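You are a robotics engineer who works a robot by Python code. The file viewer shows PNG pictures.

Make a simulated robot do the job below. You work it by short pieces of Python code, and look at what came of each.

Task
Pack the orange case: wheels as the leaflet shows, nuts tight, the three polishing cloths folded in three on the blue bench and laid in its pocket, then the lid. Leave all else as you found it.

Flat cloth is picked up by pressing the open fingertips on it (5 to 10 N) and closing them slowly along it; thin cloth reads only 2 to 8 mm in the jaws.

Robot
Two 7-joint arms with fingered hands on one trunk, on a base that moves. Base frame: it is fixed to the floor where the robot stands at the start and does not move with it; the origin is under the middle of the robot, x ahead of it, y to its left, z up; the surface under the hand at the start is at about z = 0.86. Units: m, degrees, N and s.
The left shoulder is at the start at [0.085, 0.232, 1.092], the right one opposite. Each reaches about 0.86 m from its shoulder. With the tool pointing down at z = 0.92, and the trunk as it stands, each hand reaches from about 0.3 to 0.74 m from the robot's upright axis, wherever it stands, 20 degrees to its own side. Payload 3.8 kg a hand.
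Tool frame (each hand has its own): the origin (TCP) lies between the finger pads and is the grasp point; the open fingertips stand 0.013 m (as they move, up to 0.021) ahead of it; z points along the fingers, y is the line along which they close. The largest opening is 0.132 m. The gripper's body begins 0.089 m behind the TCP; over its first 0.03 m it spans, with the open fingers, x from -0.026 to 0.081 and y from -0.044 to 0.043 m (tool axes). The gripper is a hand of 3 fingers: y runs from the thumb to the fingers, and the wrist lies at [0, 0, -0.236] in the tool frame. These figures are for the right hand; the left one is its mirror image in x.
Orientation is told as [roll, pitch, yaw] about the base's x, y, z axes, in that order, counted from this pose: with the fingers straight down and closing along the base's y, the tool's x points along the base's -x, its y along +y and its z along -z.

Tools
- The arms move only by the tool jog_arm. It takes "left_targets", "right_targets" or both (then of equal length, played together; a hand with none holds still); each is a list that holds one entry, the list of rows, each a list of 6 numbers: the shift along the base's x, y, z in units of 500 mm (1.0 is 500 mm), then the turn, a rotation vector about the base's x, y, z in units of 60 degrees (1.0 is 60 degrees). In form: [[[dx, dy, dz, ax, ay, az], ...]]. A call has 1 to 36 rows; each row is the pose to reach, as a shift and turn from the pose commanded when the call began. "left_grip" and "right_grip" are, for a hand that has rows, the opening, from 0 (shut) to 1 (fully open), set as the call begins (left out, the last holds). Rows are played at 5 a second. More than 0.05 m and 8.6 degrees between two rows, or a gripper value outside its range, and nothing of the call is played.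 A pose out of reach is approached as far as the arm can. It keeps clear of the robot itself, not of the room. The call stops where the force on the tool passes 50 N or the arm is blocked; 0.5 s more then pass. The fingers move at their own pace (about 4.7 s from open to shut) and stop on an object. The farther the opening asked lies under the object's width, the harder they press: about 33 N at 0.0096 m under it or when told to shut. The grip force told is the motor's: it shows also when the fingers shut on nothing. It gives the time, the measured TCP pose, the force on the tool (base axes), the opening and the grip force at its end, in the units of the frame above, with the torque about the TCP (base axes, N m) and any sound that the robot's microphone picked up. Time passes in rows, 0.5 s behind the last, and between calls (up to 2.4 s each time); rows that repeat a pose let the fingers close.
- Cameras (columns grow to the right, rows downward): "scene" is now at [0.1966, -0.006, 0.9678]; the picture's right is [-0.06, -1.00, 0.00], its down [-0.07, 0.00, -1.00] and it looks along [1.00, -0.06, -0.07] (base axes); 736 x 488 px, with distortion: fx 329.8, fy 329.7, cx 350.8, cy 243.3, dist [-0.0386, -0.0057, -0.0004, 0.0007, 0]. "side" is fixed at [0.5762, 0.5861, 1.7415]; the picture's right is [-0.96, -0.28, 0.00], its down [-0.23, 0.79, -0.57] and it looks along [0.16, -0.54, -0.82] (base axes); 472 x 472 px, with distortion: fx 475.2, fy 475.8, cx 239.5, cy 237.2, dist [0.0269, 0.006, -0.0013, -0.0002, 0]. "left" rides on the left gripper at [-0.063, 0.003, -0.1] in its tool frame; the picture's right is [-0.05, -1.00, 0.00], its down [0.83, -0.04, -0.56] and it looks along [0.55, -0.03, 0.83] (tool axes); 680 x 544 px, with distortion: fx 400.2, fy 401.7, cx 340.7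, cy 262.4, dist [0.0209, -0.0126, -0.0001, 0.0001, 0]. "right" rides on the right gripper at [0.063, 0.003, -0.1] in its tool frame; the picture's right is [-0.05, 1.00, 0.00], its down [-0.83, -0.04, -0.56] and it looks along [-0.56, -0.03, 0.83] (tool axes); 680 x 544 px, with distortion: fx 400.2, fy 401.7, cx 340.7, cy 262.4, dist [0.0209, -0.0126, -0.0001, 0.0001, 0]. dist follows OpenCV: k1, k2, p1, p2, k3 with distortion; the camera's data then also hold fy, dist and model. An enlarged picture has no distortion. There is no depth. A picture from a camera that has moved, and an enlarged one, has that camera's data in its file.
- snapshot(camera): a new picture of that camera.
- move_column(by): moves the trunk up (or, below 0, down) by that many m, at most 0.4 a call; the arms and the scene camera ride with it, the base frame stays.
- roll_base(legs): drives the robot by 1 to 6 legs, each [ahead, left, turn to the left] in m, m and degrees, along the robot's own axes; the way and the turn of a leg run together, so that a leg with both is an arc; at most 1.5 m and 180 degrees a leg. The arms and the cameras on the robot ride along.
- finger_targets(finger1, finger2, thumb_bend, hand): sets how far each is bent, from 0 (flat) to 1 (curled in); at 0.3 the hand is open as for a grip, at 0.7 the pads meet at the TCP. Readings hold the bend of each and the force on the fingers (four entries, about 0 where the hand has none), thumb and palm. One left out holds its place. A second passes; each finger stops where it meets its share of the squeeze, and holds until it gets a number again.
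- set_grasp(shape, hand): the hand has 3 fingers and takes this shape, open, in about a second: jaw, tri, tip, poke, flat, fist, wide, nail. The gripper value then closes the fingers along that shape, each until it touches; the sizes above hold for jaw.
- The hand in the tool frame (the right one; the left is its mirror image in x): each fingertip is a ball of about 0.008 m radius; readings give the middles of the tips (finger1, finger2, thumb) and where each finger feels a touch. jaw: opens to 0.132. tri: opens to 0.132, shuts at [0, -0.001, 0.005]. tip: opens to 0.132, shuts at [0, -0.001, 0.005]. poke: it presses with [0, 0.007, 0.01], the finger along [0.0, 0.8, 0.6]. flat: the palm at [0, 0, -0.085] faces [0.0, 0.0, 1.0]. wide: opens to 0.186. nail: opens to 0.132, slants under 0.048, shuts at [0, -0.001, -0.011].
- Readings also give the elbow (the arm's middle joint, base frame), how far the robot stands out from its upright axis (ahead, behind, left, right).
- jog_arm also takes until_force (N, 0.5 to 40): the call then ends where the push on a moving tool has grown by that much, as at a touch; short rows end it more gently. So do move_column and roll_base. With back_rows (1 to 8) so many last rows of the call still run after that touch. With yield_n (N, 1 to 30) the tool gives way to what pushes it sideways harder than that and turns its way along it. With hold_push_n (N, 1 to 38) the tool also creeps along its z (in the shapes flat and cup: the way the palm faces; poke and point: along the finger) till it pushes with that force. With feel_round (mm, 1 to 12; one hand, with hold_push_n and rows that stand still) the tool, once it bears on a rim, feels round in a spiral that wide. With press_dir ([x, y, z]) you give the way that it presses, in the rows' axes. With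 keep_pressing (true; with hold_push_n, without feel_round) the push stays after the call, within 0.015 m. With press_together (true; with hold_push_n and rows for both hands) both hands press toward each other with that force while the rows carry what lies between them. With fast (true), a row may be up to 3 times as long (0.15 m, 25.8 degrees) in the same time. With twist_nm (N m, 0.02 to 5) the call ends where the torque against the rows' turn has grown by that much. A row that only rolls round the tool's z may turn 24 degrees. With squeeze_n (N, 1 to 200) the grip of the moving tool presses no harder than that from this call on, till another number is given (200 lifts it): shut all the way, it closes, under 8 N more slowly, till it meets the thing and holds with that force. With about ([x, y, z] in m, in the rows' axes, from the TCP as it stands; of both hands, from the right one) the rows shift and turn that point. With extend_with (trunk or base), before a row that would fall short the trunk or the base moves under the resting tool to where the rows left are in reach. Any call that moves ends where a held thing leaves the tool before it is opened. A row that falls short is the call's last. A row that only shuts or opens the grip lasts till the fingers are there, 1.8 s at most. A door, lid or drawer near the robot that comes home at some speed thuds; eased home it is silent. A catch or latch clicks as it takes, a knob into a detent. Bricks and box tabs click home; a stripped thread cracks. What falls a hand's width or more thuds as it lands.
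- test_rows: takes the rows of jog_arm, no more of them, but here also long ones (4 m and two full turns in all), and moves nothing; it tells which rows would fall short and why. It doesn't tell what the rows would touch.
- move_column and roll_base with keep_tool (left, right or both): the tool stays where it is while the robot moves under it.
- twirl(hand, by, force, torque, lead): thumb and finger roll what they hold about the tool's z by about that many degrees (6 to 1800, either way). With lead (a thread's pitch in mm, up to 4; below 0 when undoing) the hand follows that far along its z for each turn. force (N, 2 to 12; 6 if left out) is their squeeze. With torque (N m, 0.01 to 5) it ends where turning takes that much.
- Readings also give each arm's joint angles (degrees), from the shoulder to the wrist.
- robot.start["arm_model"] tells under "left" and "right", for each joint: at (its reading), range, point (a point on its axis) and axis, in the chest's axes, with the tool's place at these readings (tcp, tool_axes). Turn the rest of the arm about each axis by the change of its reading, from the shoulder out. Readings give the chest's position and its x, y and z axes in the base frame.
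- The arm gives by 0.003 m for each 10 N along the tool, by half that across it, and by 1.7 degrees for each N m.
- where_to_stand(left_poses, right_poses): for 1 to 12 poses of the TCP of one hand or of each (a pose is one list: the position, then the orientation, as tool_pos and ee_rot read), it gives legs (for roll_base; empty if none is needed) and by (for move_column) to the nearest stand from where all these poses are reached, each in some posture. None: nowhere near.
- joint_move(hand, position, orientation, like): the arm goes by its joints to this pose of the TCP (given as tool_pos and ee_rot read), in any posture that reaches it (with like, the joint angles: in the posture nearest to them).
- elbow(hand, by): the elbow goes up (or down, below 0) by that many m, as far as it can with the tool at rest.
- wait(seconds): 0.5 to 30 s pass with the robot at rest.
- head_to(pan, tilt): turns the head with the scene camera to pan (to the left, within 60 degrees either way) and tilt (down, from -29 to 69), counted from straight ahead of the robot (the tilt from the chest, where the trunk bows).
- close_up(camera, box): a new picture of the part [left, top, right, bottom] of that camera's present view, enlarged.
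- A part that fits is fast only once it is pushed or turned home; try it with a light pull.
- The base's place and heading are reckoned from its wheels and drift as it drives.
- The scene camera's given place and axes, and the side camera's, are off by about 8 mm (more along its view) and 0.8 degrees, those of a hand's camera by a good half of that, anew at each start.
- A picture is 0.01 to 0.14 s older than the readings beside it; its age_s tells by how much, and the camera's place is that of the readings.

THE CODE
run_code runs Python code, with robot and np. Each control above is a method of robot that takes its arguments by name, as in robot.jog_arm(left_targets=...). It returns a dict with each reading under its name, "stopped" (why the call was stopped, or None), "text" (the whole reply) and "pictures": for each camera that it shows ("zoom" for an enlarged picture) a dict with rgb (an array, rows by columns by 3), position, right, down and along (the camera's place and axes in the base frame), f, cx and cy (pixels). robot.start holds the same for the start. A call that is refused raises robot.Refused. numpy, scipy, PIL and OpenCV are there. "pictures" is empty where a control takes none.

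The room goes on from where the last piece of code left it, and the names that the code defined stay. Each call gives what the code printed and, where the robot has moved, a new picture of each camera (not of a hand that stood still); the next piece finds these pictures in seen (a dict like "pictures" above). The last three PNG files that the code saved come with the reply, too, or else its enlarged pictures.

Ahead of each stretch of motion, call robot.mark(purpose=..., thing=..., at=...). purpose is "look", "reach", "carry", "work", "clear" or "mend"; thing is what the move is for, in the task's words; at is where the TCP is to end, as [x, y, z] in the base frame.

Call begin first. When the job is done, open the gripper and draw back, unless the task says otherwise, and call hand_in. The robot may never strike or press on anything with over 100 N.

Request:
begin()

```text
The code runs in /workdir/runs/start0.
time: 0.0
left_tool_pos: [0.4909, 0.294, 1.0526]
left_ee_rot: [-0.3, 0.2, 0.1]
left_wrist_force: [0.0, 0.0, 0.0]
left_torque: [0.0, 0.0, 0.0]
left_finger_gap: 0.132
left_finger_force: 0.0
left_shape: jaw
left_bend: [0.3, 0.3, 0.3]
left_finger forces: [0.0, 0.0, 0.0, 0.1, 0.0, 0.0]
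left_fingertips: [[-0.0117, 0.0741, 0.005], [0.0118, 0.0745, 0.0051], [-0.0003, -0.0754, 0.004]]
left_joint angles: [150.3, 84.1, -103.7, 96.7, -62.0, 96.7, -49.4]
left_elbow: [0.251, 0.466, 1.2411]
right_tool_pos: [0.293, -0.0809, 1.0957]
right_ee_rot: [0.0, 0.5, -0.1]
right_wrist_force: [0.0, 0.0, 0.0]
right_torque: [0.0, 0.0, 0.0]
right_finger_gap: 0.132
right_finger_force: 0.1
right_shape: jaw
right_bend: [0.3, 0.3, 0.3]
right_finger forces: [0.0, 0.1, 0.1, 0.0, 0.0, 0.0]
right_fingertips: [[0.0122, 0.0732, 0.005], [-0.0115, 0.0743, 0.0048], [-0.0004, -0.0748, 0.0033]]
right_joint angles: [147.5, 63.3, -66.9, 122.0, 134.8, -97.3, 7.8]
right_elbow: [0.3129, -0.3731, 1.2732]
trunk travel left (down, up): [-0.374, 0.108]
robot x, y, heading: [0.0033, 0.0008, -0.1]
stands out: [0.58, 0.28, 0.54, 0.44]
chest position: [0.0414, 0.0001, 1.0734]
chest axes: [[0.8921, 0.0, -0.4519], [0.0, 1.0, 0.0], [0.4519, 0.0, 0.8921]]
head pan, tilt: [-3.4, 4.1]
at 0 s; pictures: scene, right, left, side
```

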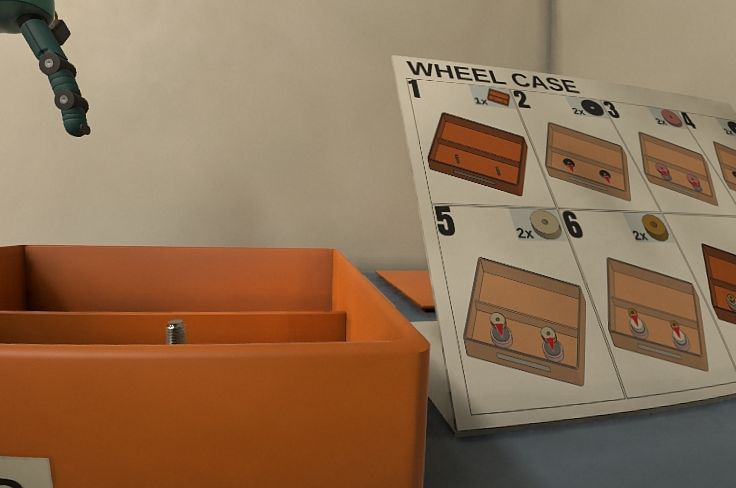

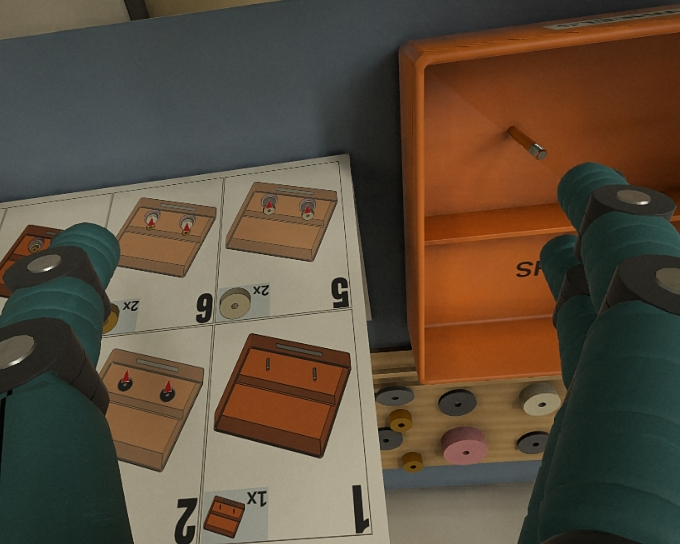

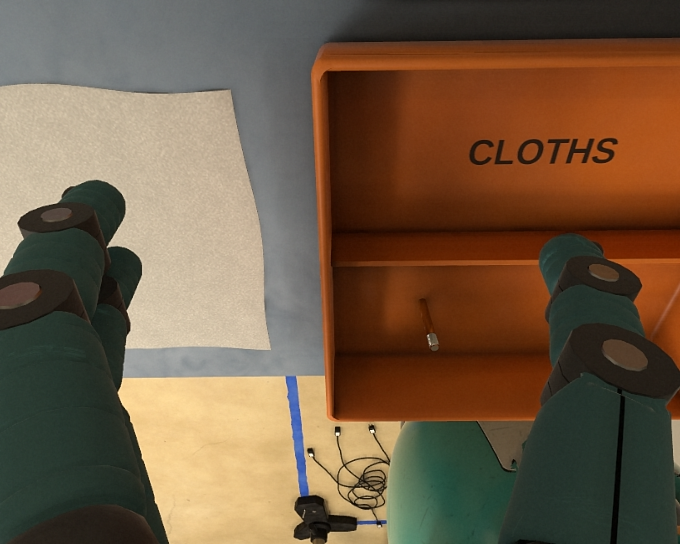

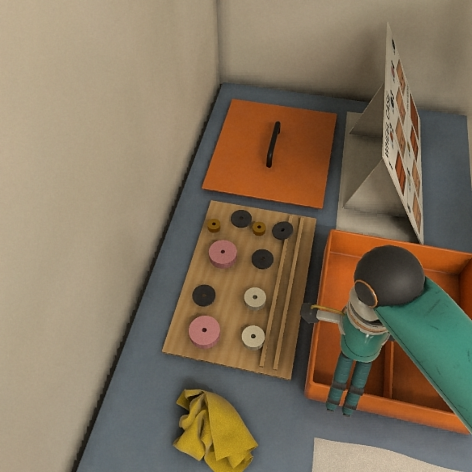

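```python
import json
print({k:(v if k not in ('pictures','text') else None) for k,v in robot.start.items()})
for k,p in robot.start['pictures'].items():
    print(k,{a:(b if a!='rgb' else b.shape) for a,b in p.items()})
r=robot.close_up(camera='scene',box=[390,50,736,280])
r=robot.close_up(camera='scene',box=[420,190,736,440])
r=robot.close_up(camera='side',box=[150,190,330,390])
```

```text
{'stopped': None, 'text': None, 'time': 0.0, 'left_tool_pos': [0.4909, 0.294, 1.0526], 'left_ee_rot': [-0.3, 0.2, 0.1], 'left_wrist_force': [0.0, 0.0, 0.0], 'left_torque': [0.0, 0.0, 0.0], 'left_finger_gap': 0.132, 'left_finger_force': 0.0, 'left_shape': 'jaw', 'left_bend': [0.3, 0.3, 0.3], 'left_finger forces': [0.0, 0.0, 0.0, 0.1, 0.0, 0.0], 'left_fingertips': [[-0.0117, 0.0741, 0.005], [0.0118, 0.0745, 0.0051], [-0.0003, -0.0754, 0.004]], 'left_joint angles': [150.3, 84.1, -103.7, 96.7, -62.0, 96.7, -49.4], 'left_elbow': [0.251, 0.466, 1.2411], 'right_tool_pos': [0.293, -0.0809, 1.0957], 'right_ee_rot': [0.0, 0.5, -0.1], 'right_wrist_force': [0.0, 0.0, 0.0], 'right_torque': [0.0, 0.0, 0.0], 'right_finger_gap': 0.132, 'right_finger_force': 0.1, 'right_shape': 'jaw', 'right_bend': [0.3, 0.3, 0.3], 'right_finger forces': [0.0, 0.1, 0.1, 0.0, 0.0, 0.0], 'right_fingertips': [[0.0122, 0.0732, 0.005], [-0.0115, 0.0743, 0.0048], [-0.0004, -0.0748, 0.0033]], 'right_joint angles': [147.5, 63.3, -66.9, 122.0, 134.8, -97.3, 7.8], 'right_elbow': [0.3129, -0.3731, 1.2732], 'trunk travel left (down, up)': [-0.374, 0.108], 'robot x, y, heading': [0.0033, 0.0008, -0.1], 'stands out': [0.58, 0.28, 0.54, 0.44], 'chest position': [0.0414, 0.0001, 1.0734], 'chest axes': [[0.8921, 0.0, -0.4519], [0.0, 1.0, 0.0], [0.4519, 0.0, 0.8921]], 'head pan, tilt': [-3.4, 4.1], 'pictures': None, 'arm_model': {'left':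 {'at': [150.33, 84.14, -103.66, 96.7, -61.96, 96.68, -49.36], 'range': [[-66.0, 170.0], [-23.0, 147.0], [-147.0, 147.0], [2.0, 144.0], [-164.0, 164.0], [-115.0, 115.0], [-172.0, 172.0]], 'point': [[0.02, 0.1739, 0.0], [0.0301, 0.2316, 0.0364], [0.0488, 0.3069, 0.0942], [0.1117, 0.4661, 0.2442], [0.1788, 0.4256, 0.3059], [0.3044, 0.295, 0.3959], [0.329, 0.2947, 0.3468]], 'axis': [[0.0, -0.9553, -0.2955], [-0.8689, -0.1463, 0.4728], [-0.1938, -0.7786, -0.5969], [0.7368, 0.2863, -0.6125], [-0.6207, 0.6455, -0.445], [0.5829, 0.7595, 0.2887], [-0.4485, 0.0046, 0.8938]], 'slides': [False, False, False, False, False, False, False], 'tcp': [0.4104, 0.2939, 0.1847], 'tool_axes': [[-0.8938, -0.0011, -0.4485], [0.001, 1.0, -0.0046], [0.4485, -0.0046, -0.8938]]}, 'right': {'at': [147.51, 63.34, -66.91, 122.0, 134.84, -97.34, 7.8], 'range': [[-66.0, 170.0], [-23.0, 147.0], [-147.0, 147.0], [2.0, 144.0], [-164.0, 164.0], [-115.0, 115.0], [-172.0, 172.0]], 'point': [[0.02, -0.1739, 0.0], [0.031, -0.2318, 0.0359], [0.067, -0.2817, 0.1105], [0.1517, -0.3735, 0.3008], [0.1447, -0.2797, 0.334], [0.1092, -0.0808, 0.3453], [0.1336, -0.0808, 0.296]], 'axis': [[0.0, -0.9553, 0.2955], [0.8435, -0.1587, -0.5132], [0.3722, -0.5162, 0.7714], [-0.9278, -0.1841, 0.3245], [-0.1756, 0.9829, 0.0555], [0.8876, 0.1337, 0.4407], [0.4447, 0.0, -0.8957]], 'slides': [False, False, False, False, False, False, False], 'tcp': [0.2143, -0.0808, 0.1336], 'tool_axes': [[-0.8957, 0.002, -0.4447], [0.0018, 1.0, 0.0009], [0.4447, 0.0, -0.8957]]}}}
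scene {'position': array([ 0.1966, -0.006 ,  0.9678]), 'right': array([-0.0586, -0.9983,  0.    ]), 'down': array([-0.0721,  0.0042, -0.9974]), 'along': array([ 0.9957, -0.0584, -0.0722]), 'f': 329.8, 'cx': 350.8, 'cy': 243.3, 'fy': 329.7, 'dist': array([-0.0386, -0.0057, -0.0004,  0.0007,  0.    ]), 'model': 'radial', 'age_s': 0.083, 'rgb': (488, 736, 3)}
right {'position': array([ 0.2307, -0.0772,  1.1976]), 'right': array([ 0.0529,  0.9987, -0.0011]), 'down': array([ 0.8351, -0.0437,  0.5484]), 'along': array([ 0.5476, -0.0299, -0.8362]), 'f': 400.2, 'cx': 340.7, 'cy': 262.4, 'fy': 401.7, 'dist': array([ 0.0209, -0.0126, -0.0001,  0.0001,  0.    ]), 'model': 'radial', 'age_s': 0.074, 'rgb': (544, 680, 3)}
left {'position': array([0.5531, 0.2981, 1.1527]), 'right': array([ 0.054 , -0.9986,  0.0051]), 'down': array([-0.8283, -0.0419,  0.5587]), 'along': array([-0.5577, -0.0344, -0.8294]), 'f': 400.2, 'cx': 340.7, 'cy': 262.4, 'fy': 401.7, 'dist': array([ 0.0209, -0.0126, -0.0001,  0.0001,  0.    ]), 'model': 'radial', 'age_s': 0.095, 'rgb': (544, 680, 3)}
side {'position': array([0.5762, 0.5861, 1.7415]), 'right': array([-0.9595, -0.2818,  0.    ]), 'down': array([-0.2325,  0.7915, -0.5652]), 'along': array([ 0.1593, -0.5423, -0.825 ]), 'f': 475.2, 'cx': 239.5, 'cy': 237.2, 'fy': 475.8, 'dist': array([ 0.0269,  0.006 , -0.0013, -0.0002,  0.    ]), 'model': 'radial', 'age_s': 0.098, 'rgb': (472, 472, 3)}
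at 0 s; pictures: 002_zoom.png, 003_zoom.png, 004_zoom.png
```

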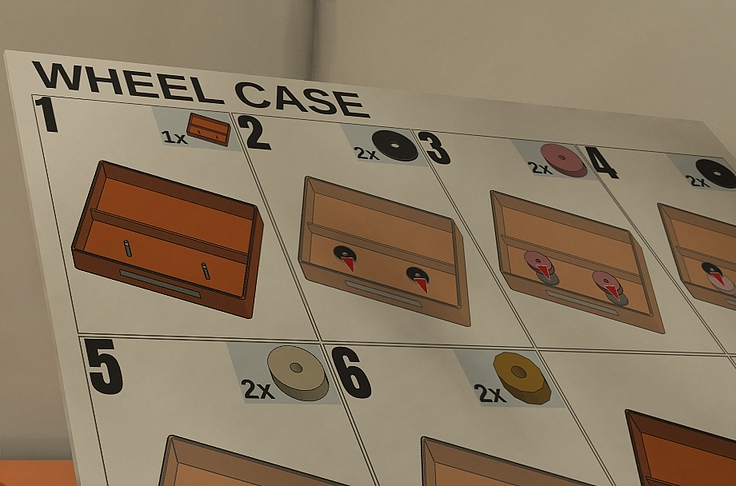

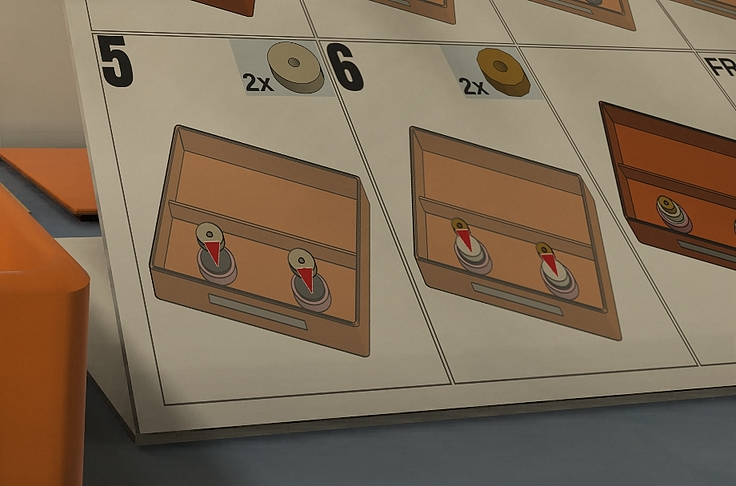

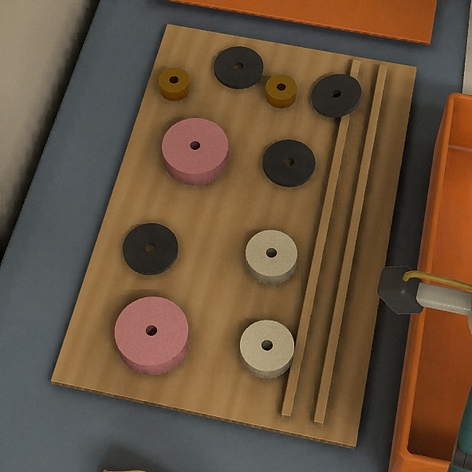

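```python
robot.mark(purpose="look", thing="leaflet", at=[0.293,-0.081,1.096])
r=robot.head_to(pan=-40,tilt=0)
print(r['text'])
```

```text
time: 1.4
left_tool_pos: [0.4909, 0.294, 1.0526]
left_ee_rot: [-0.3, 0.2, 0.1]
left_wrist_force: [0.0, -0.1, 0.0]
left_torque: [0.02, 0.0, 0.0]
left_finger_gap: 0.132
left_finger_force: 0.1
left_shape: jaw
left_bend: [0.3, 0.3, 0.3]
left_finger forces: [0.1, 0.1, 0.0, 0.0, 0.0, 0.0]
left_fingertips: [[-0.0117, 0.0741, 0.005], [0.0118, 0.0745, 0.0051], [-0.0003, -0.0754, 0.004]]
left_joint angles: [150.3, 84.1, -103.7, 96.7, -62.0, 96.7, -49.4]
left_elbow: [0.251, 0.466, 1.2411]
right_tool_pos: [0.293, -0.0809, 1.0957]
right_ee_rot: [0.0, 0.5, -0.1]
right_wrist_force: [0.0, 0.0, 0.0]
right_torque: [-0.01, 0.01, 0.01]
right_finger_gap: 0.132
right_finger_force: 0.0
right_shape: jaw
right_bend: [0.3, 0.3, 0.3]
right_finger forces: [0.1, 0.1, 0.0, 0.0, 0.0, 0.1]
right_fingertips: [[0.0122, 0.0732, 0.005], [-0.0115, 0.0743, 0.0048], [-0.0004, -0.0748, 0.0033]]
right_joint angles: [147.5, 63.3, -66.9, 122.0, 134.8, -97.3, 7.8]
right_elbow: [0.3129, -0.3731, 1.2732]
trunk travel left (down, up): [-0.374, 0.108]
robot x, y, heading: [0.0034, 0.0008, -0.1]
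stands out: [0.58, 0.28, 0.54, 0.44]
chest position: [0.0414, 0.0001, 1.0734]
chest axes: [[0.8921, 0.0, -0.4519], [0.0, 1.0, 0.0], [0.4519, 0.0, 0.8921]]
head pan, tilt: [-40.0, 0.0]
at 1 s; pictures: scene, side
```

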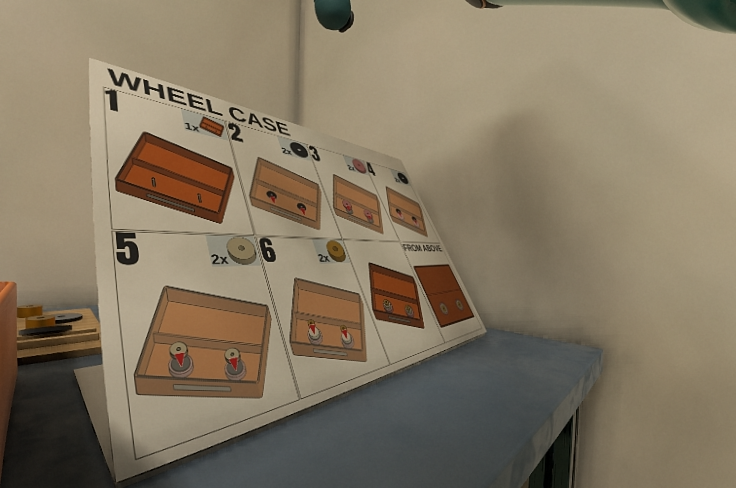

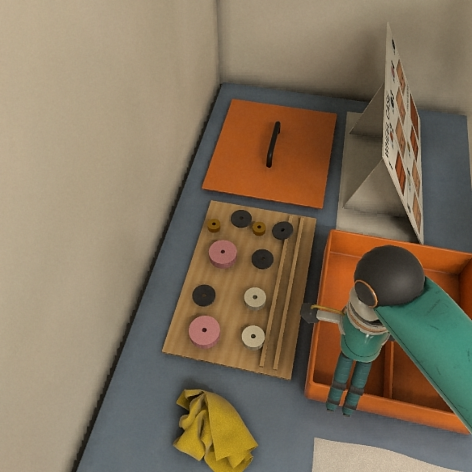

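```python
r=robot.close_up(camera='scene',box=[310,140,450,245])
r=robot.close_up(camera='scene',box=[350,230,490,345])
r=robot.close_up(camera='scene',box=[0,290,120,380])
```

```text
at 1 s; pictures: 007_zoom.png, 008_zoom.png, 009_zoom.png
```

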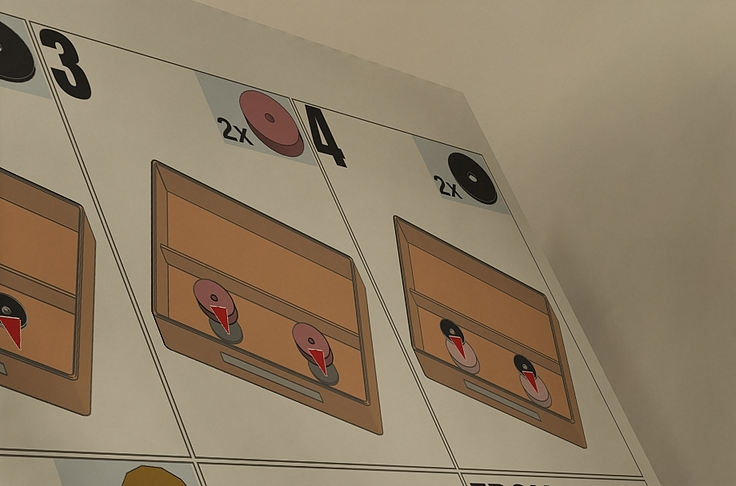

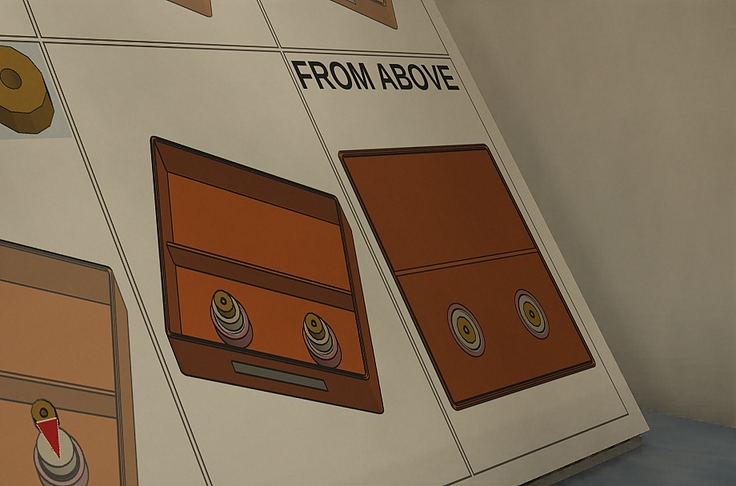

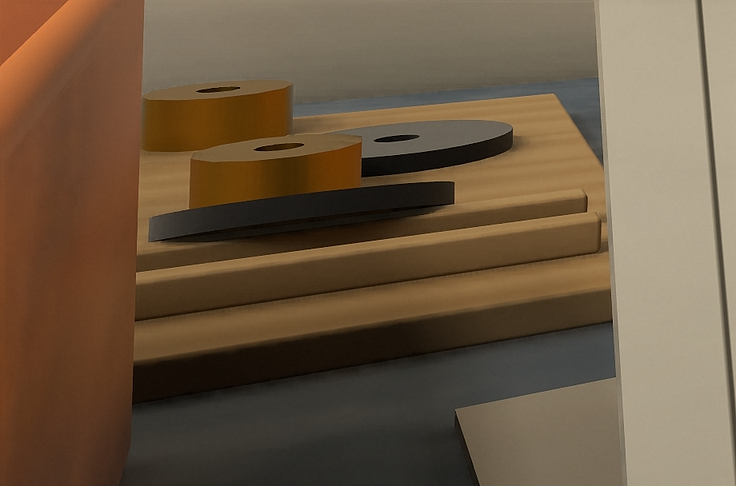

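```python
robot.mark(purpose="look", thing="polishing cloths", at=[0.4909,0.294,1.0526])
r=robot.head_to(pan=55,tilt=10)
print(r['head pan, tilt'])
```

```text
[45.7, 9.9]
at 3 s; pictures: scene, side
```

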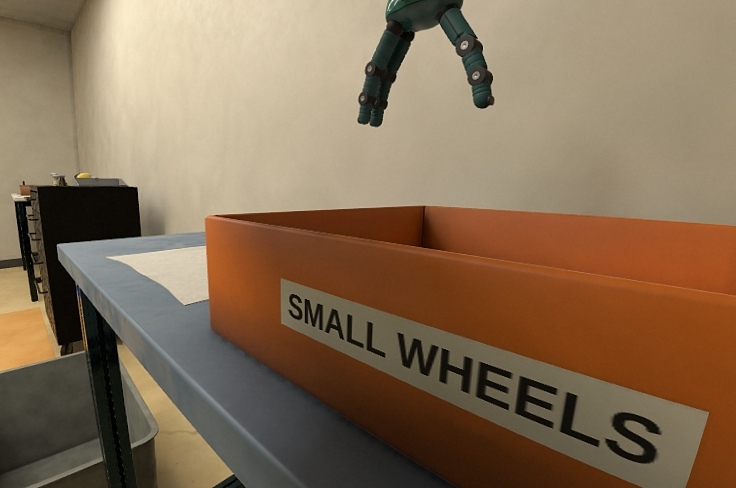

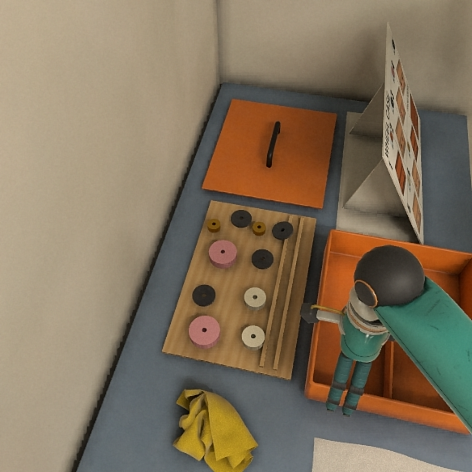

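```python
s=robot.snapshot(camera='scene')
p=s['pictures']['scene']; print({a:(b if a!='rgb' else b.shape) for a,b in p.items()})
r=robot.close_up(camera='scene',box=[0,150,150,250])
r=robot.close_up(camera='scene',box=[50,215,230,335])
r=robot.close_up(camera='scene',box=[0,330,240,488])
```

```text
{'position': array([0.1669, 0.0739, 0.9574]), 'right': array([ 0.7156, -0.6985,  0.    ]), 'down': array([-0.1204, -0.1234, -0.985 ]), 'along': array([ 0.688 ,  0.7049, -0.1724]), 'f': 329.8, 'cx': 350.8, 'cy': 243.3, 'fy': 329.7, 'dist': array([-0.0386, -0.0057, -0.0004,  0.0007,  0.    ]), 'model': 'radial', 'age_s': 0.072, 'rgb': (488, 736, 3)}
at 3 s; pictures: 013_zoom.png, 014_zoom.png, 015_zoom.png
```

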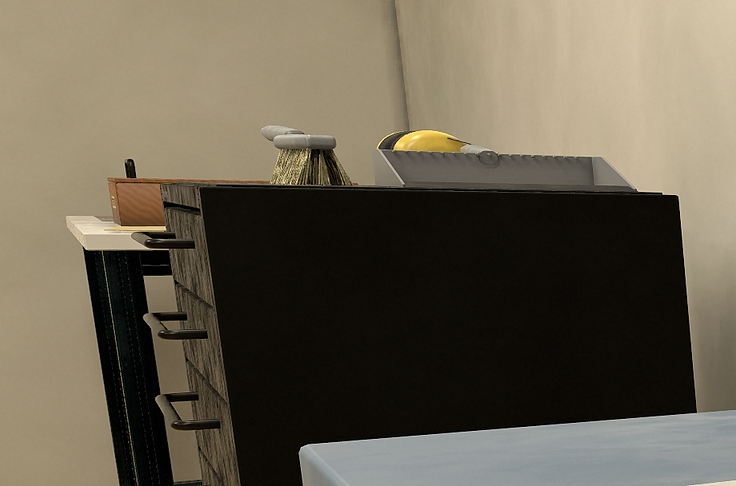

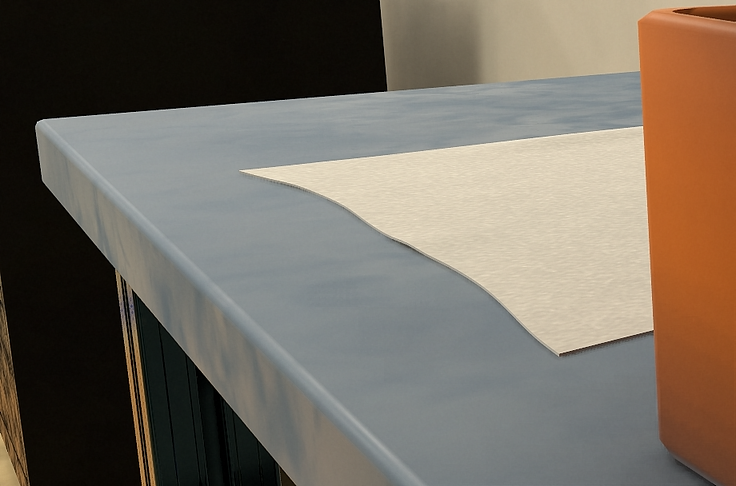

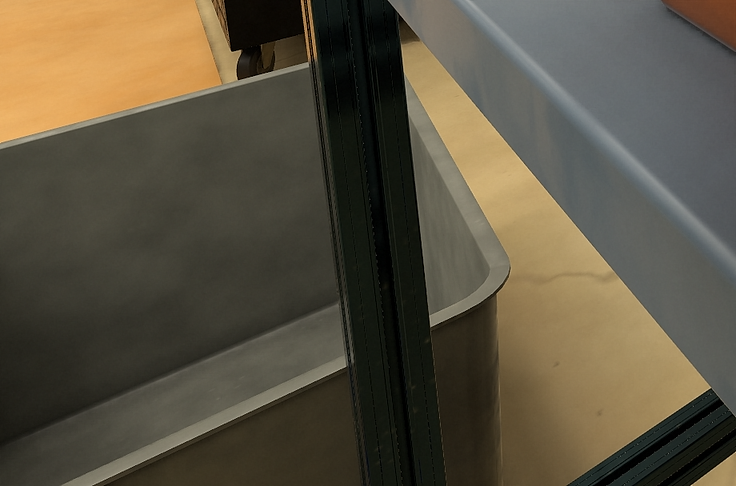

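```python
import cv2, numpy as np
from PIL import Image
from scipy.spatial.transform import Rotation as Rot
np.set_printoptions(precision=4,suppress=True)
def K_(p):
    return np.array([[p['f'],0,p['cx']],[0,p.get('fy',p['f']),p['cy']],[0,0,1.]])
def D_(p):
    d=p.get('dist',None)
    return np.zeros(5) if d is None else np.array(d,float)
def R_(p):
    M=np.array([p['right'],p['down'],p['along']],float).T
    u,s,vt=np.linalg.svd(M); return u@vt
def ray(p,u,v):
    n=cv2.undistortPoints(np.array([[[u,v]]],float),K_(p),D_(p))[0,0]
    d=R_(p)@np.array([n[0],n[1],1.]); return np.array(p['position'],float),d/np.linalg.norm(d)
def onz(p,u,v,z):
    o,d=ray(p,u,v); return o+d*(z-o[2])/d[2]
def proj(p,P):
    P=np.atleast_2d(np.array(P,float))
    c=(P-np.array(p['position']))@R_(p)
    uv,_=cv2.projectPoints(c,np.zeros(3),np.zeros(3),K_(p),D_(p))
    return uv[:,0,:]
def tri(*obs):
    A=np.zeros((3,3));b=np.zeros(3);rs=[]
    for p,u,v in obs:
        o,d=ray(p,u,v);M=np.eye(3)-np.outer(d,d);A+=M;b+=M@o;rs.append((o,M))
    X=np.linalg.solve(A,b)
    return X,[round(float(np.linalg.norm(M@(X-o))),4) for o,M in rs]
def zoom(cam,box):
    return robot.close_up(camera=cam,box=box)['pictures']['zoom']
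def info(p): print({a:(b if a!='rgb' else b.shape) for a,b in p.items()})
P0=robot.start['pictures']
zR1=zoom('right',[365,370,565,490]); info(zR1)
zR2=zoom('right',[470,100,580,188]); info(zR2)
zL1=zoom('left',[380,280,490,368]); info(zL1)
```

```text
{'position': array([ 0.2307, -0.0772,  1.1976]), 'right': array([ 0.0529,  0.9987, -0.0011]), 'down': array([ 0.835 , -0.0437,  0.5484]), 'along': array([ 0.5476, -0.0299, -0.8361]), 'f': 1369.0, 'cx': -82.8, 'cy': -295.6, 'age_s': 0.097, 'rgb': (545, 680, 3)}
{'position': array([ 0.2307, -0.0772,  1.1976]), 'right': array([ 0.0529,  0.9987, -0.0011]), 'down': array([ 0.835 , -0.0437,  0.5484]), 'along': array([ 0.5476, -0.0299, -0.8361]), 'f': 2494.9, 'cx': -802.4, 'cy': 1004.1, 'age_s': 0.097, 'rgb': (545, 680, 3)}
{'position': array([0.5531, 0.2981, 1.1527]), 'right': array([ 0.054 , -0.9986,  0.005 ]), 'down': array([-0.8283, -0.0419,  0.5587]), 'along': array([-0.5577, -0.0344, -0.8294]), 'f': 2481.7, 'cx': -243.4, 'cy': -107.2, 'age_s': 0.084, 'rgb': (545, 680, 3)}
at 3 s; pictures: 016_zoom.png, 017_zoom.png, 018_zoom.png
```

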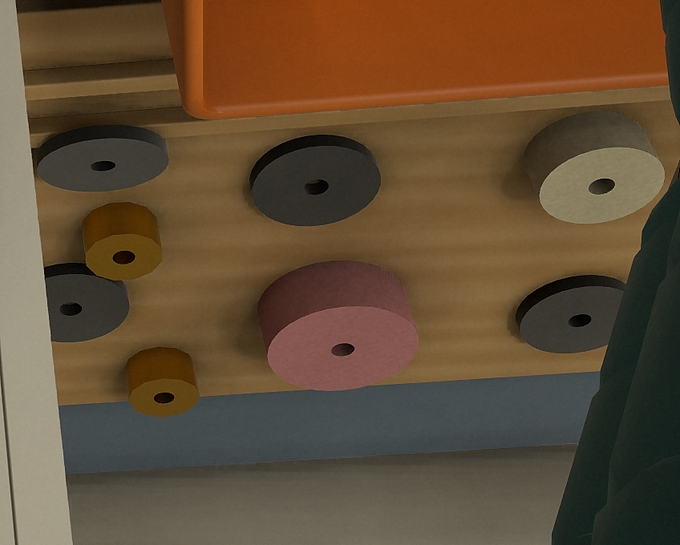

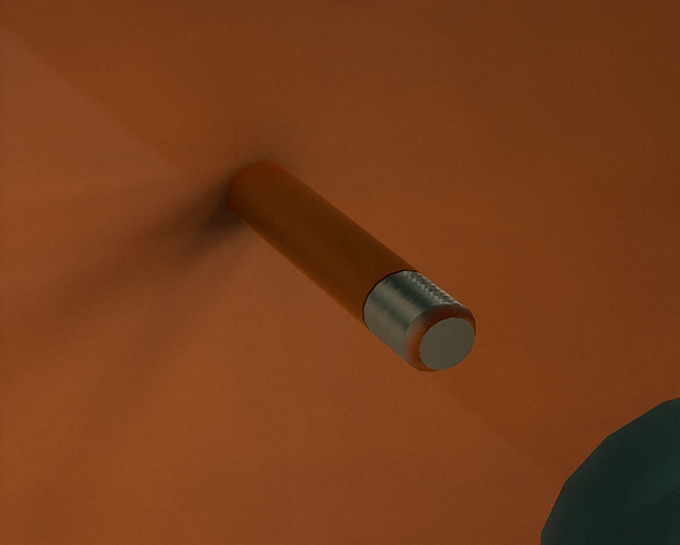

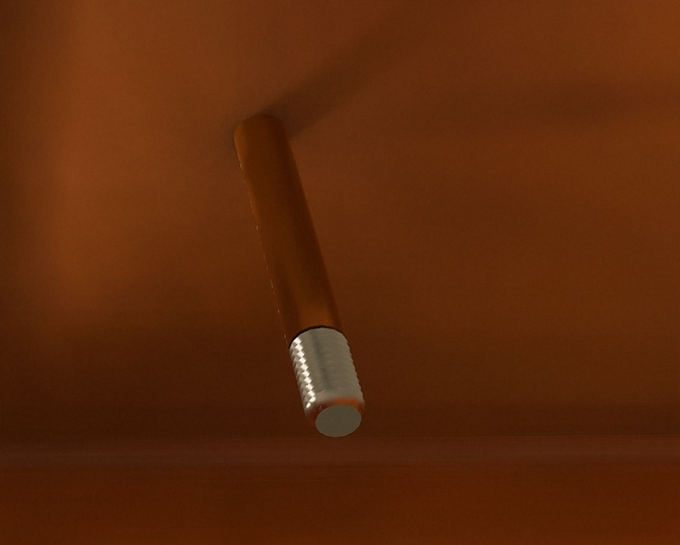

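```python
zS=zoom('side',[150,190,330,390]); info(zS)
parts={'d_rail':((336,94),(103,166)),'d_far':((239,65),(70,309)),'n1':((281,87),(123,257)),'n2':((174,80),(164,398)),
'd_mid':((289,161),(316,186)),'p1':((195,145),(343,349)),'w1':((271,251),(601,186)),'d_left':((151,247),(580,320))}
for k,(a,b) in parts.items():
    print(k,tri((zS,*a),(zR1,*b)))
print('stud R top',tri((zR2,447,344),(P0['scene'],176,321)))
for z in (0.86,0.865,0.87):
    print(z,'R base',onz(zR2,255,188,z),'L base',onz(zL1,259,136,z))
for z in (0.92,0.925,0.93,0.935):
    print(z,'R top',onz(zR2,447,344,z),'L top',onz(zL1,338,420,z))
zS2=zoom('side',[190,80,350,230]); info(zS2)
zS3=zoom('side',[290,215,472,445]); info(zS3)
```

```text
{'position': array([0.5762, 0.5861, 1.7415]), 'right': array([-0.9595, -0.2818,  0.    ]), 'down': array([-0.2325,  0.7915, -0.5652]), 'along': array([ 0.1593, -0.5423, -0.825 ]), 'f': 1124.5, 'cx': 234.6, 'cy': 111.4, 'age_s': 0.087, 'rgb': (472, 472, 3)}
d_rail (array([ 0.6568, -0.0325,  0.8677]), [0.0021, 0.0021])
d_far (array([ 0.7561, -0.0436,  0.8613]), [0.0025, 0.0025])
n1 (array([ 0.7088, -0.0239,  0.8702]), [0.0022, 0.0022])
n2 (array([ 0.8093, -0.0033,  0.8697]), [0.0021, 0.0021])
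d_mid (array([0.6807, 0.0496, 0.862 ]), [0.0027, 0.0027])
p1 (array([0.7658, 0.066 , 0.8765]), [0.0026, 0.0026])
w1 (array([0.6704, 0.1496, 0.8741]), [0.003, 0.003])
d_left (array([0.774 , 0.1689, 0.8618]), [0.0026, 0.0026])
stud R top (array([0.3278, 0.0559, 0.9273]), [0.0005, 0.0005])
0.86 R base [0.3294 0.0582 0.86  ] L base [0.3155 0.2071 0.86  ]
0.865 R base [0.3279 0.0562 0.865 ] L base [0.3196 0.2086 0.865 ]
0.87 R base [0.3264 0.0542 0.87  ] L base [0.3236 0.2102 0.87  ]
0.92 R top [0.3306 0.059  0.92  ] L top [0.3166 0.2072 0.92  ]
0.925 R top [0.3288 0.0565 0.925 ] L top [0.3217 0.2091 0.925 ]
0.93 R top [0.327  0.0541 0.93  ] L top [0.3268 0.2111 0.93  ]
0.935 R top [0.3252 0.0516 0.935 ] L top [0.3319 0.213  0.935 ]
{'position': array([0.5762, 0.5861, 1.7415]), 'right': array([-0.9595, -0.2818,  0.    ]), 'down': array([-0.2325,  0.7915, -0.5652]), 'along': array([ 0.1593, -0.5423, -0.825 ]), 'f': 1403.1, 'cx': 146.1, 'cy': 477.2, 'age_s': 0.087, 'rgb': (472, 472, 3)}
{'position': array([0.5762, 0.5861, 1.7415]), 'right': array([-0.9595, -0.2818,  0.    ]), 'down': array([-0.2325,  0.7915, -0.5652]), 'along': array([ 0.1593, -0.5423, -0.825 ]), 'f': 979.9, 'cx': -20.4, 'cy': 45.7, 'age_s': 0.087, 'rgb': (472, 472, 3)}
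at 3 s; pictures: 019_zoom.png, 020_zoom.png, 021_zoom.png
```

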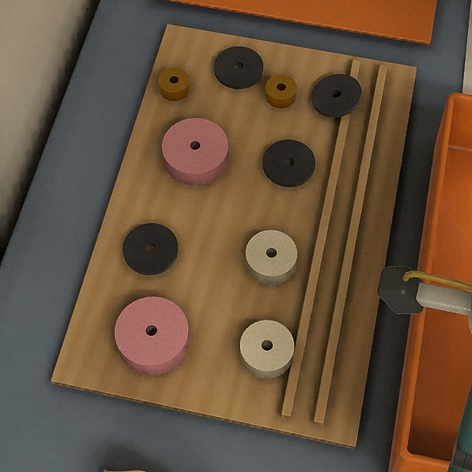

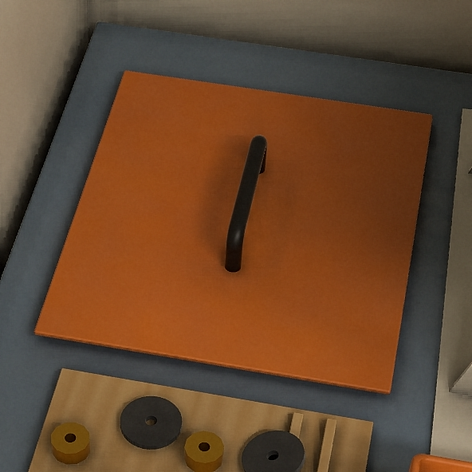

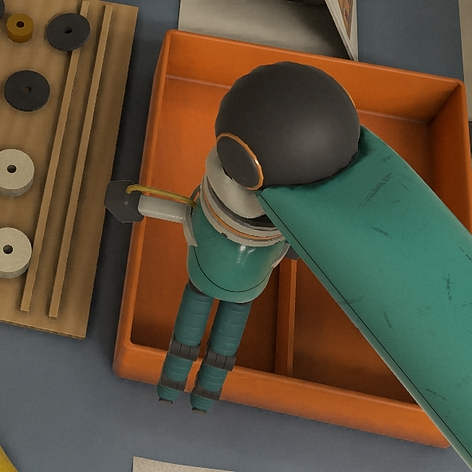

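```python
S0=P0['scene'];R0=P0['right'];L0=P0['left'];D0=P0['side']
print('case far right',tri((S0,337,249),(R0,420,383),(zS3,170,32)))
print('case near right',tri((S0,426,345),(R0,405,52),(zS3,465,80)))
print('case far left',tri((S0,20,245),(L0,320,60),(zS3,118,350)))
for z in (0.94,0.945,0.95):
    print(z,'nearleft',onz(L0,329,420,z),'farleft',onz(L0,318,60,z),'nearright',onz(R0,405,52,z),'farright',onz(R0,420,383,z))
print('divider right top',tri((S0,346,312),(R0,426,243)))
print('div left',[onz(L0,332,264,z) for z in (0.92,0.925,0.93)], onz(L0,332,232,0.86))
for n,(u,v) in {'a':(231,89),'b':(271,350),'c':(0,86)}.items(): print('cloth',n,onz(L0,u,v,0.85))
print('table edge',onz(L0,200,377,0.85),onz(R0,200,13,0.85))
print('lid',[onz(zS2,u,v,0.865) for u,v in [(125,71),(432,114),(390,390),(35,331)]])
print('tray',[onz(zS,u,v,0.858) for u,v in [(167,25),(416,66),(356,445),(51,380)]])
print('leaflet top-left',tri((S0,392,55),(D0,388,24)) , tri((S0,392,55),(D0,382,157)))
print('leaflet bot-left',tri((S0,457,431),(R0,349,154)))
print('yellow',onz(D0,212,428,0.87))
print('wall',onz(D0,220,84,0.85),onz(D0,77,465,0.85),onz(D0,466,114,0.85))
```

```text
case far right (array([ 0.5514, -0.0142,  0.9341]), [0.003, 0.0032, 0.0013])
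case near right (array([ 0.2648, -0.0351,  0.9378]), [0.0086, 0.009, 0.0032])
case far left (array([0.5316, 0.3108, 0.9415]), [0.0016, 0.0082, 0.0084])
0.94 nearleft [0.2456 0.2906 0.94  ] farleft [0.5253 0.3063 0.94  ] nearright [ 0.2585 -0.0422  0.94  ] farright [ 0.5404 -0.018   0.94  ]
0.945 nearleft [0.2528 0.2907 0.945 ] farleft [0.5259 0.3062 0.945 ] nearright [ 0.2579 -0.0429  0.945 ] farright [ 0.5344 -0.0192  0.945 ]
0.95 nearleft [0.26   0.2909 0.95  ] farleft [0.5266 0.306  0.95  ] nearright [ 0.2574 -0.0436  0.95  ] farright [ 0.5284 -0.0203  0.95  ]
divider right top (array([ 0.4045, -0.0152,  0.9084]), [0.0001, 0.0001])
div left [array([0.395 , 0.2945, 0.92  ]), array([0.3984, 0.2946, 0.925 ]), array([0.4018, 0.2946, 0.93  ])] [0.3865 0.2949 0.86  ]
cloth a [0.4919 0.3705 0.85  ]
cloth b [0.2338 0.3537 0.85  ]
cloth c [0.4849 0.5305 0.85  ]
table edge [0.1875 0.4347 0.85  ] [ 0.235  -0.1813  0.85  ]
lid [array([ 0.8956, -0.4307,  0.865 ]), array([ 0.6071, -0.4531,  0.865 ]), array([ 0.5839, -0.1246,  0.865 ]), array([ 0.8731, -0.1032,  0.865 ])]
tray [array([ 0.8417, -0.0765,  0.858 ]), array([ 0.5915, -0.0965,  0.858 ]), array([0.5644, 0.2854, 0.858 ]), array([0.8159, 0.3034, 0.858 ])]
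leaflet top-left (array([ 0.588 , -0.1202,  1.2425]), [0.0829, 0.0829]) (array([ 0.501 , -0.0617,  1.1177]), [0.0007, 0.0007])
leaflet bot-left (array([ 0.3435, -0.0718,  0.863 ]), [0.0052, 0.0052])
yellow [0.6771 0.4123 0.87  ]
wall [ 0.9543 -0.5005  0.85  ] [0.8811 0.5284 0.85  ] [ 0.2688 -0.5653  0.85  ]
at 3 s; pictures: none, as the robot has not moved
```

```python
for h in ('left','right'):
  for P in ([0.809,-0.003,0.865],[0.766,0.066,0.868],[0.756,-0.044,0.862],[0.774,0.169,0.862],[0.68,0.05,0.862],[0.76,0.24,0.868],[0.328,0.056,0.87],[0.32,0.21,0.87],[0.328,0.056,0.97]):
    try:
        r=robot.where_to_stand(**{h+'_poses':[P+[0,0,0]]})
        print(h,P,r['text'].replace('\n',' | '))
    except Exception as e: print(h,P,'ERR',e)
```

```text
left [0.809, -0.003, 0.865] legs: [[0.15, -0.15, 0.0], [0.0, 0.0, -30.0]] | by: 0.1
left [0.766, 0.066, 0.868] legs: [[0.075, -0.075, 0.0], [0.0, 0.0, -30.0]] | by: 0.0
left [0.756, -0.044, 0.862] legs: [[0.075, -0.15, 0.0], [0.0, 0.0, -30.0]] | by: 0.0
left [0.774, 0.169, 0.862] legs: [[0.075, 0.0, 0.0], [0.0, 0.0, -30.0]] | by: 0.0
left [0.68, 0.05, 0.862] legs: [[0.075, -0.075, 0.0], [0.0, 0.0, -15.0]] | by: 0.0
left [0.76, 0.24, 0.868] legs: [[0.075, 0.0, 0.0], [0.0, 0.0, -30.0]] | by: 0.0
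left [0.328, 0.056, 0.87] legs: [] | by: 0.0
left [0.32, 0.21, 0.87] legs: [] | by: 0.0
left [0.328, 0.056, 0.97] legs: [] | by: 0.0
right [0.809, -0.003, 0.865] legs: [[0.075, -0.15, 0.0], [0.0, 0.0, 60.0]] | by: 0.0
right [0.766, 0.066, 0.868] legs: [[0.075, 0.075, 0.0], [0.0, 0.0, 60.0]] | by: 0.1
right [0.756, -0.044, 0.862] legs: [[0.075, 0.0, 0.0], [0.0, 0.0, 60.0]] | by: 0.1
right [0.774, 0.169, 0.862] legs: [[0.075, 0.225, 0.0], [0.0, 0.0, 60.0]] | by: 0.1
right [0.68, 0.05, 0.862] legs: [[0.0, 0.075, 0.0], [0.0, 0.0, 30.0]] | by: -0.1
right [0.76, 0.24, 0.868] legs: [[0.075, 0.225, 0.0], [0.0, 0.0, 60.0]] | by: 0.1
right [0.328, 0.056, 0.87] legs: [] | by: 0.0
right [0.32, 0.21, 0.87] legs: [] | by: 0.0
right [0.328, 0.056, 0.97] legs: [] | by: 0.0
at 3 s; pictures: scene, side
```

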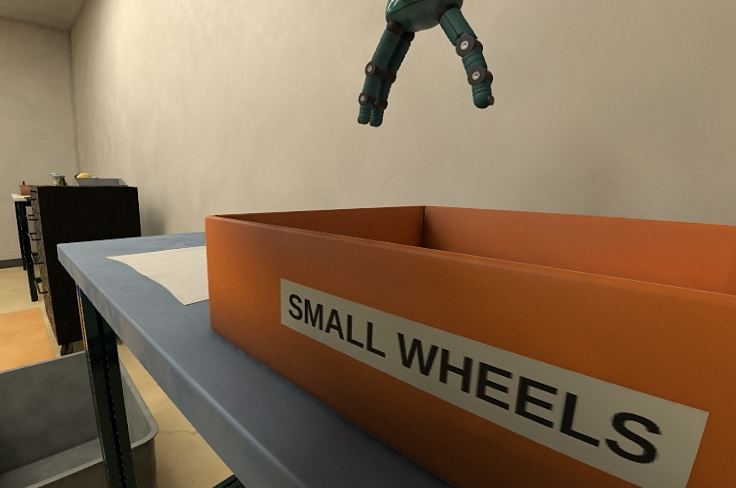

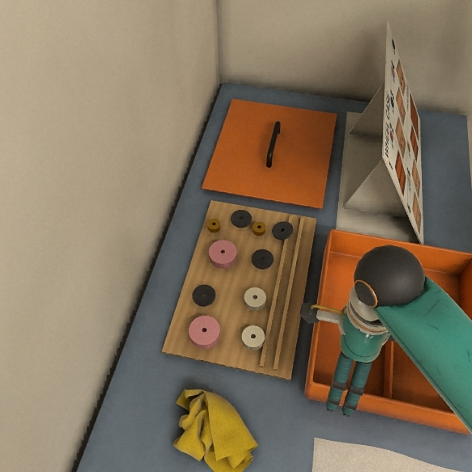

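```python
AM=robot.start['arm_model']
last=dict(robot.start)
def rpy2R(rpy):
    R0_=np.diag([-1.,1.,-1.])
    return Rot.from_euler('xyz',rpy,degrees=True).as_matrix()@R0_
def R2rpy(R):
    return Rot.from_matrix(R@np.diag([-1.,1.,-1.])).as_euler('xyz',degrees=True)
def fk_chest(h,q):
    m=AM[h];R=np.eye(3);t=np.zeros(3);pts=[];axs=[]
    for i in range(7):
        a=np.array(m['axis'][i]);a=a/np.linalg.norm(a);p=np.array(m['point'][i])
        pts.append(R@p+t);axs.append(R@a)
        Ri=Rot.from_rotvec(a*np.radians(q[i]-m['at'][i])).as_matrix()
        t=t+R@(p-Ri@p);R=R@Ri
    return R@np.array(m['tcp'])+t,R@np.array(m['tool_axes']).T,np.array(pts),np.array(axs)
def chest(st=None):
    st=st or last
    return np.array(st['chest position']),np.array(st['chest axes']).T
def fk(h,q,ch=None):
    c,C=ch or chest();p,R,pts,axs=fk_chest(h,q)
    return c+C@p,C@R,c+pts@C.T,axs@C.T
for h in ('left','right'):
    p,R,pts,_=fk(h,last[h+'_joint angles']);print(h,p,R2rpy(R),last[h+'_tool_pos'],last[h+'_ee_rot']);print(pts)
z=zoom('left',[330,380,560,544])
print(robot.where_to_stand(left_poses=[[0.774,0.169,0.862,0,0,0],[0.76,0.25,0.868,0,0,0],[0.32,0.21,0.87,0,0,0]],right_poses=[[0.756,-0.044,0.862,0,0,0],[0.328,0.056,0.87,0,0,0]])['text'])
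print(robot.where_to_stand(left_poses=[[0.774,0.169,0.862,0,0,0],[0.76,0.25,0.868,0,0,0],[0.32,0.21,0.87,0,0,0],[0.756,-0.044,0.862,0,0,0],[0.328,0.056,0.87,0,0,0],[0.809,-0.003,0.865,0,0,0]])['text'])
print(robot.where_to_stand(right_poses=[[0.774,0.169,0.862,0,0,0],[0.76,0.25,0.868,0,0,0],[0.32,0.21,0.87,0,0,0],[0.756,-0.044,0.862,0,0,0],[0.328,0.056,0.87,0,0,0],[0.809,-0.003,0.865,0,0,0]])['text'])
print(robot.where_to_stand(left_poses=[[0.87,0.2,0.862,0,0,0]])['text'])
print(robot.where_to_stand(left_poses=[[0.95,0.2,0.862,0,0,0]])['text'])
print(robot.where_to_stand(left_poses=[[1.05,0.2,0.862,0,0,0]])['text'])
```

```text
left [0.491  0.2942 1.0523] [-0.1749  0.2727  0.023 ] [0.4909, 0.294, 1.0526] [-0.3, 0.2, 0.1]
[[0.0592 0.174  1.0644]
 [0.0847 0.2317 1.0923]
 [0.1276 0.307  1.1354]
 [0.2516 0.4661 1.2408]
 [0.3394 0.4255 1.2653]
 [0.4921 0.2949 1.2886]
 [0.4918 0.2947 1.2337]]
right [ 0.293  -0.0804  1.0957] [ 0.0288  0.438  -0.0841] [0.293, -0.0809, 1.0957] [0.0, 0.5, -0.1]
[[ 0.0592 -0.1738  1.0644]
 [ 0.0853 -0.2317  1.0914]
 [ 0.1511 -0.2815  1.1417]
 [ 0.3128 -0.3732  1.2732]
 [ 0.3215 -0.2794  1.3059]
 [ 0.2948 -0.0805  1.332 ]
 [ 0.2943 -0.0805  1.277 ]]
legs: None
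by: None
legs: None
by: None
legs: None
by: None
legs: None
by: None
legs: None
by: None
legs: None
by: None
at 3 s; pictures: scene, side, 041_zoom.png
```

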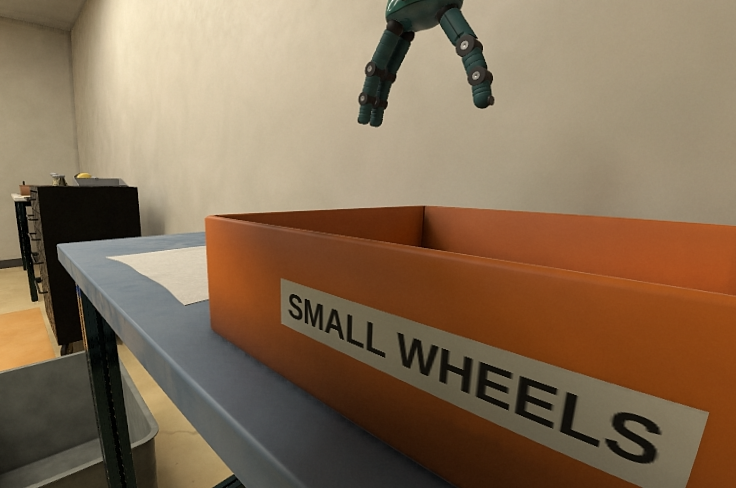

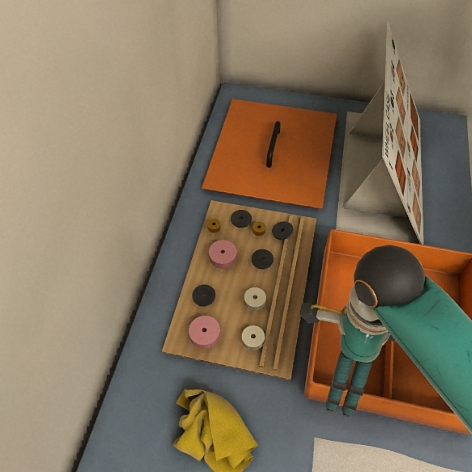

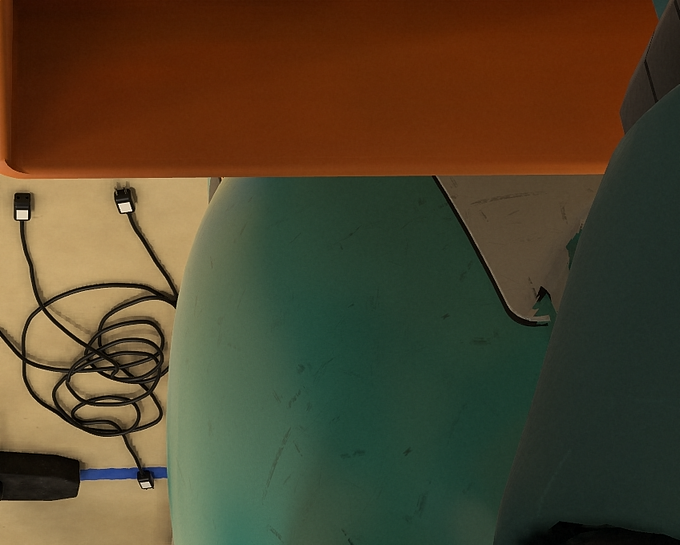

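```python
def show(r,hands=('left','right')):
    global last
    last.update({k:v for k,v in r.items() if k not in('pictures','text')})
    print('t',r.get('time'),'stopped:',r.get('stopped'))
    for h in hands:
        print(h,'pos',r[h+'_tool_pos'],'rot',r[h+'_ee_rot'],'F',r[h+'_wrist_force'],'T',r[h+'_torque'],'gap',r[h+'_finger_gap'],'gf',r[h+'_finger_force'])
        print('   q',r[h+'_joint angles'],'elb',r[h+'_elbow'],'ff',r[h+'_finger forces'],'tips',r[h+'_fingertips'])
    print('base',r['robot x, y, heading'],'chest',r['chest position'],r['chest axes'][0],'travel',r['trunk travel left (down, up)'])
    known=('time:','left_','right_','trunk travel','robot x','stands out','chest','head pan')
    for l in r['text'].split('\n'):
        if l.strip() and (not l.startswith(known) or 'touch' in l): print('  >>',l)
robot.mark(purpose="look", thing="orange case and wheels", at=[0.4909,0.294,1.1526])
r=robot.move_column(by=0.10); show(r)
r=robot.head_to(pan=12,tilt=25); print(r['head pan, tilt'])
```

```text
t 5.3 stopped: None
left pos [0.4926, 0.2939, 1.1492] rot [-0.3, 0.6, -0.1] F [0.0, -0.3, 0.2] T [0.06, -0.01, -0.01] gap 0.132 gf 0.1
   q [102.7, 70.5, -65.0, 83.6, -75.5, 108.3, -50.8] elb [0.257, 0.4501, 1.2871] ff [0.1, 0.0, 0.1, 0.0, 0.1, 0.0] tips [[-0.0117, 0.0741, 0.005], [0.0118, 0.0745, 0.0051], [-0.0003, -0.0754, 0.004]]
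right pos [0.295, -0.0811, 1.1936] rot [0.0, 0.8, -0.1] F [0.0, 0.3, 0.7] T [-0.06, -0.01, 0.0] gap 0.132 gf 0.1
   q [111.0, 51.7, -48.6, 114.9, 123.4, -109.6, 8.0] elb [0.3092, -0.3571, 1.315] ff [0.1, 0.0, 0.0, 0.0, 0.0, 0.0] tips [[0.0122, 0.0732, 0.005], [-0.0115, 0.0743, 0.0048], [-0.0004, -0.0748, 0.0033]]
base [0.0034, 0.0008, -0.1] chest [-0.0084, 0.0001, 1.177] [0.9866, 0.0, -0.1632] travel [-0.474, 0.008]
[11.9, 25.0]
at 7 s; pictures: scene, right, left, side
```

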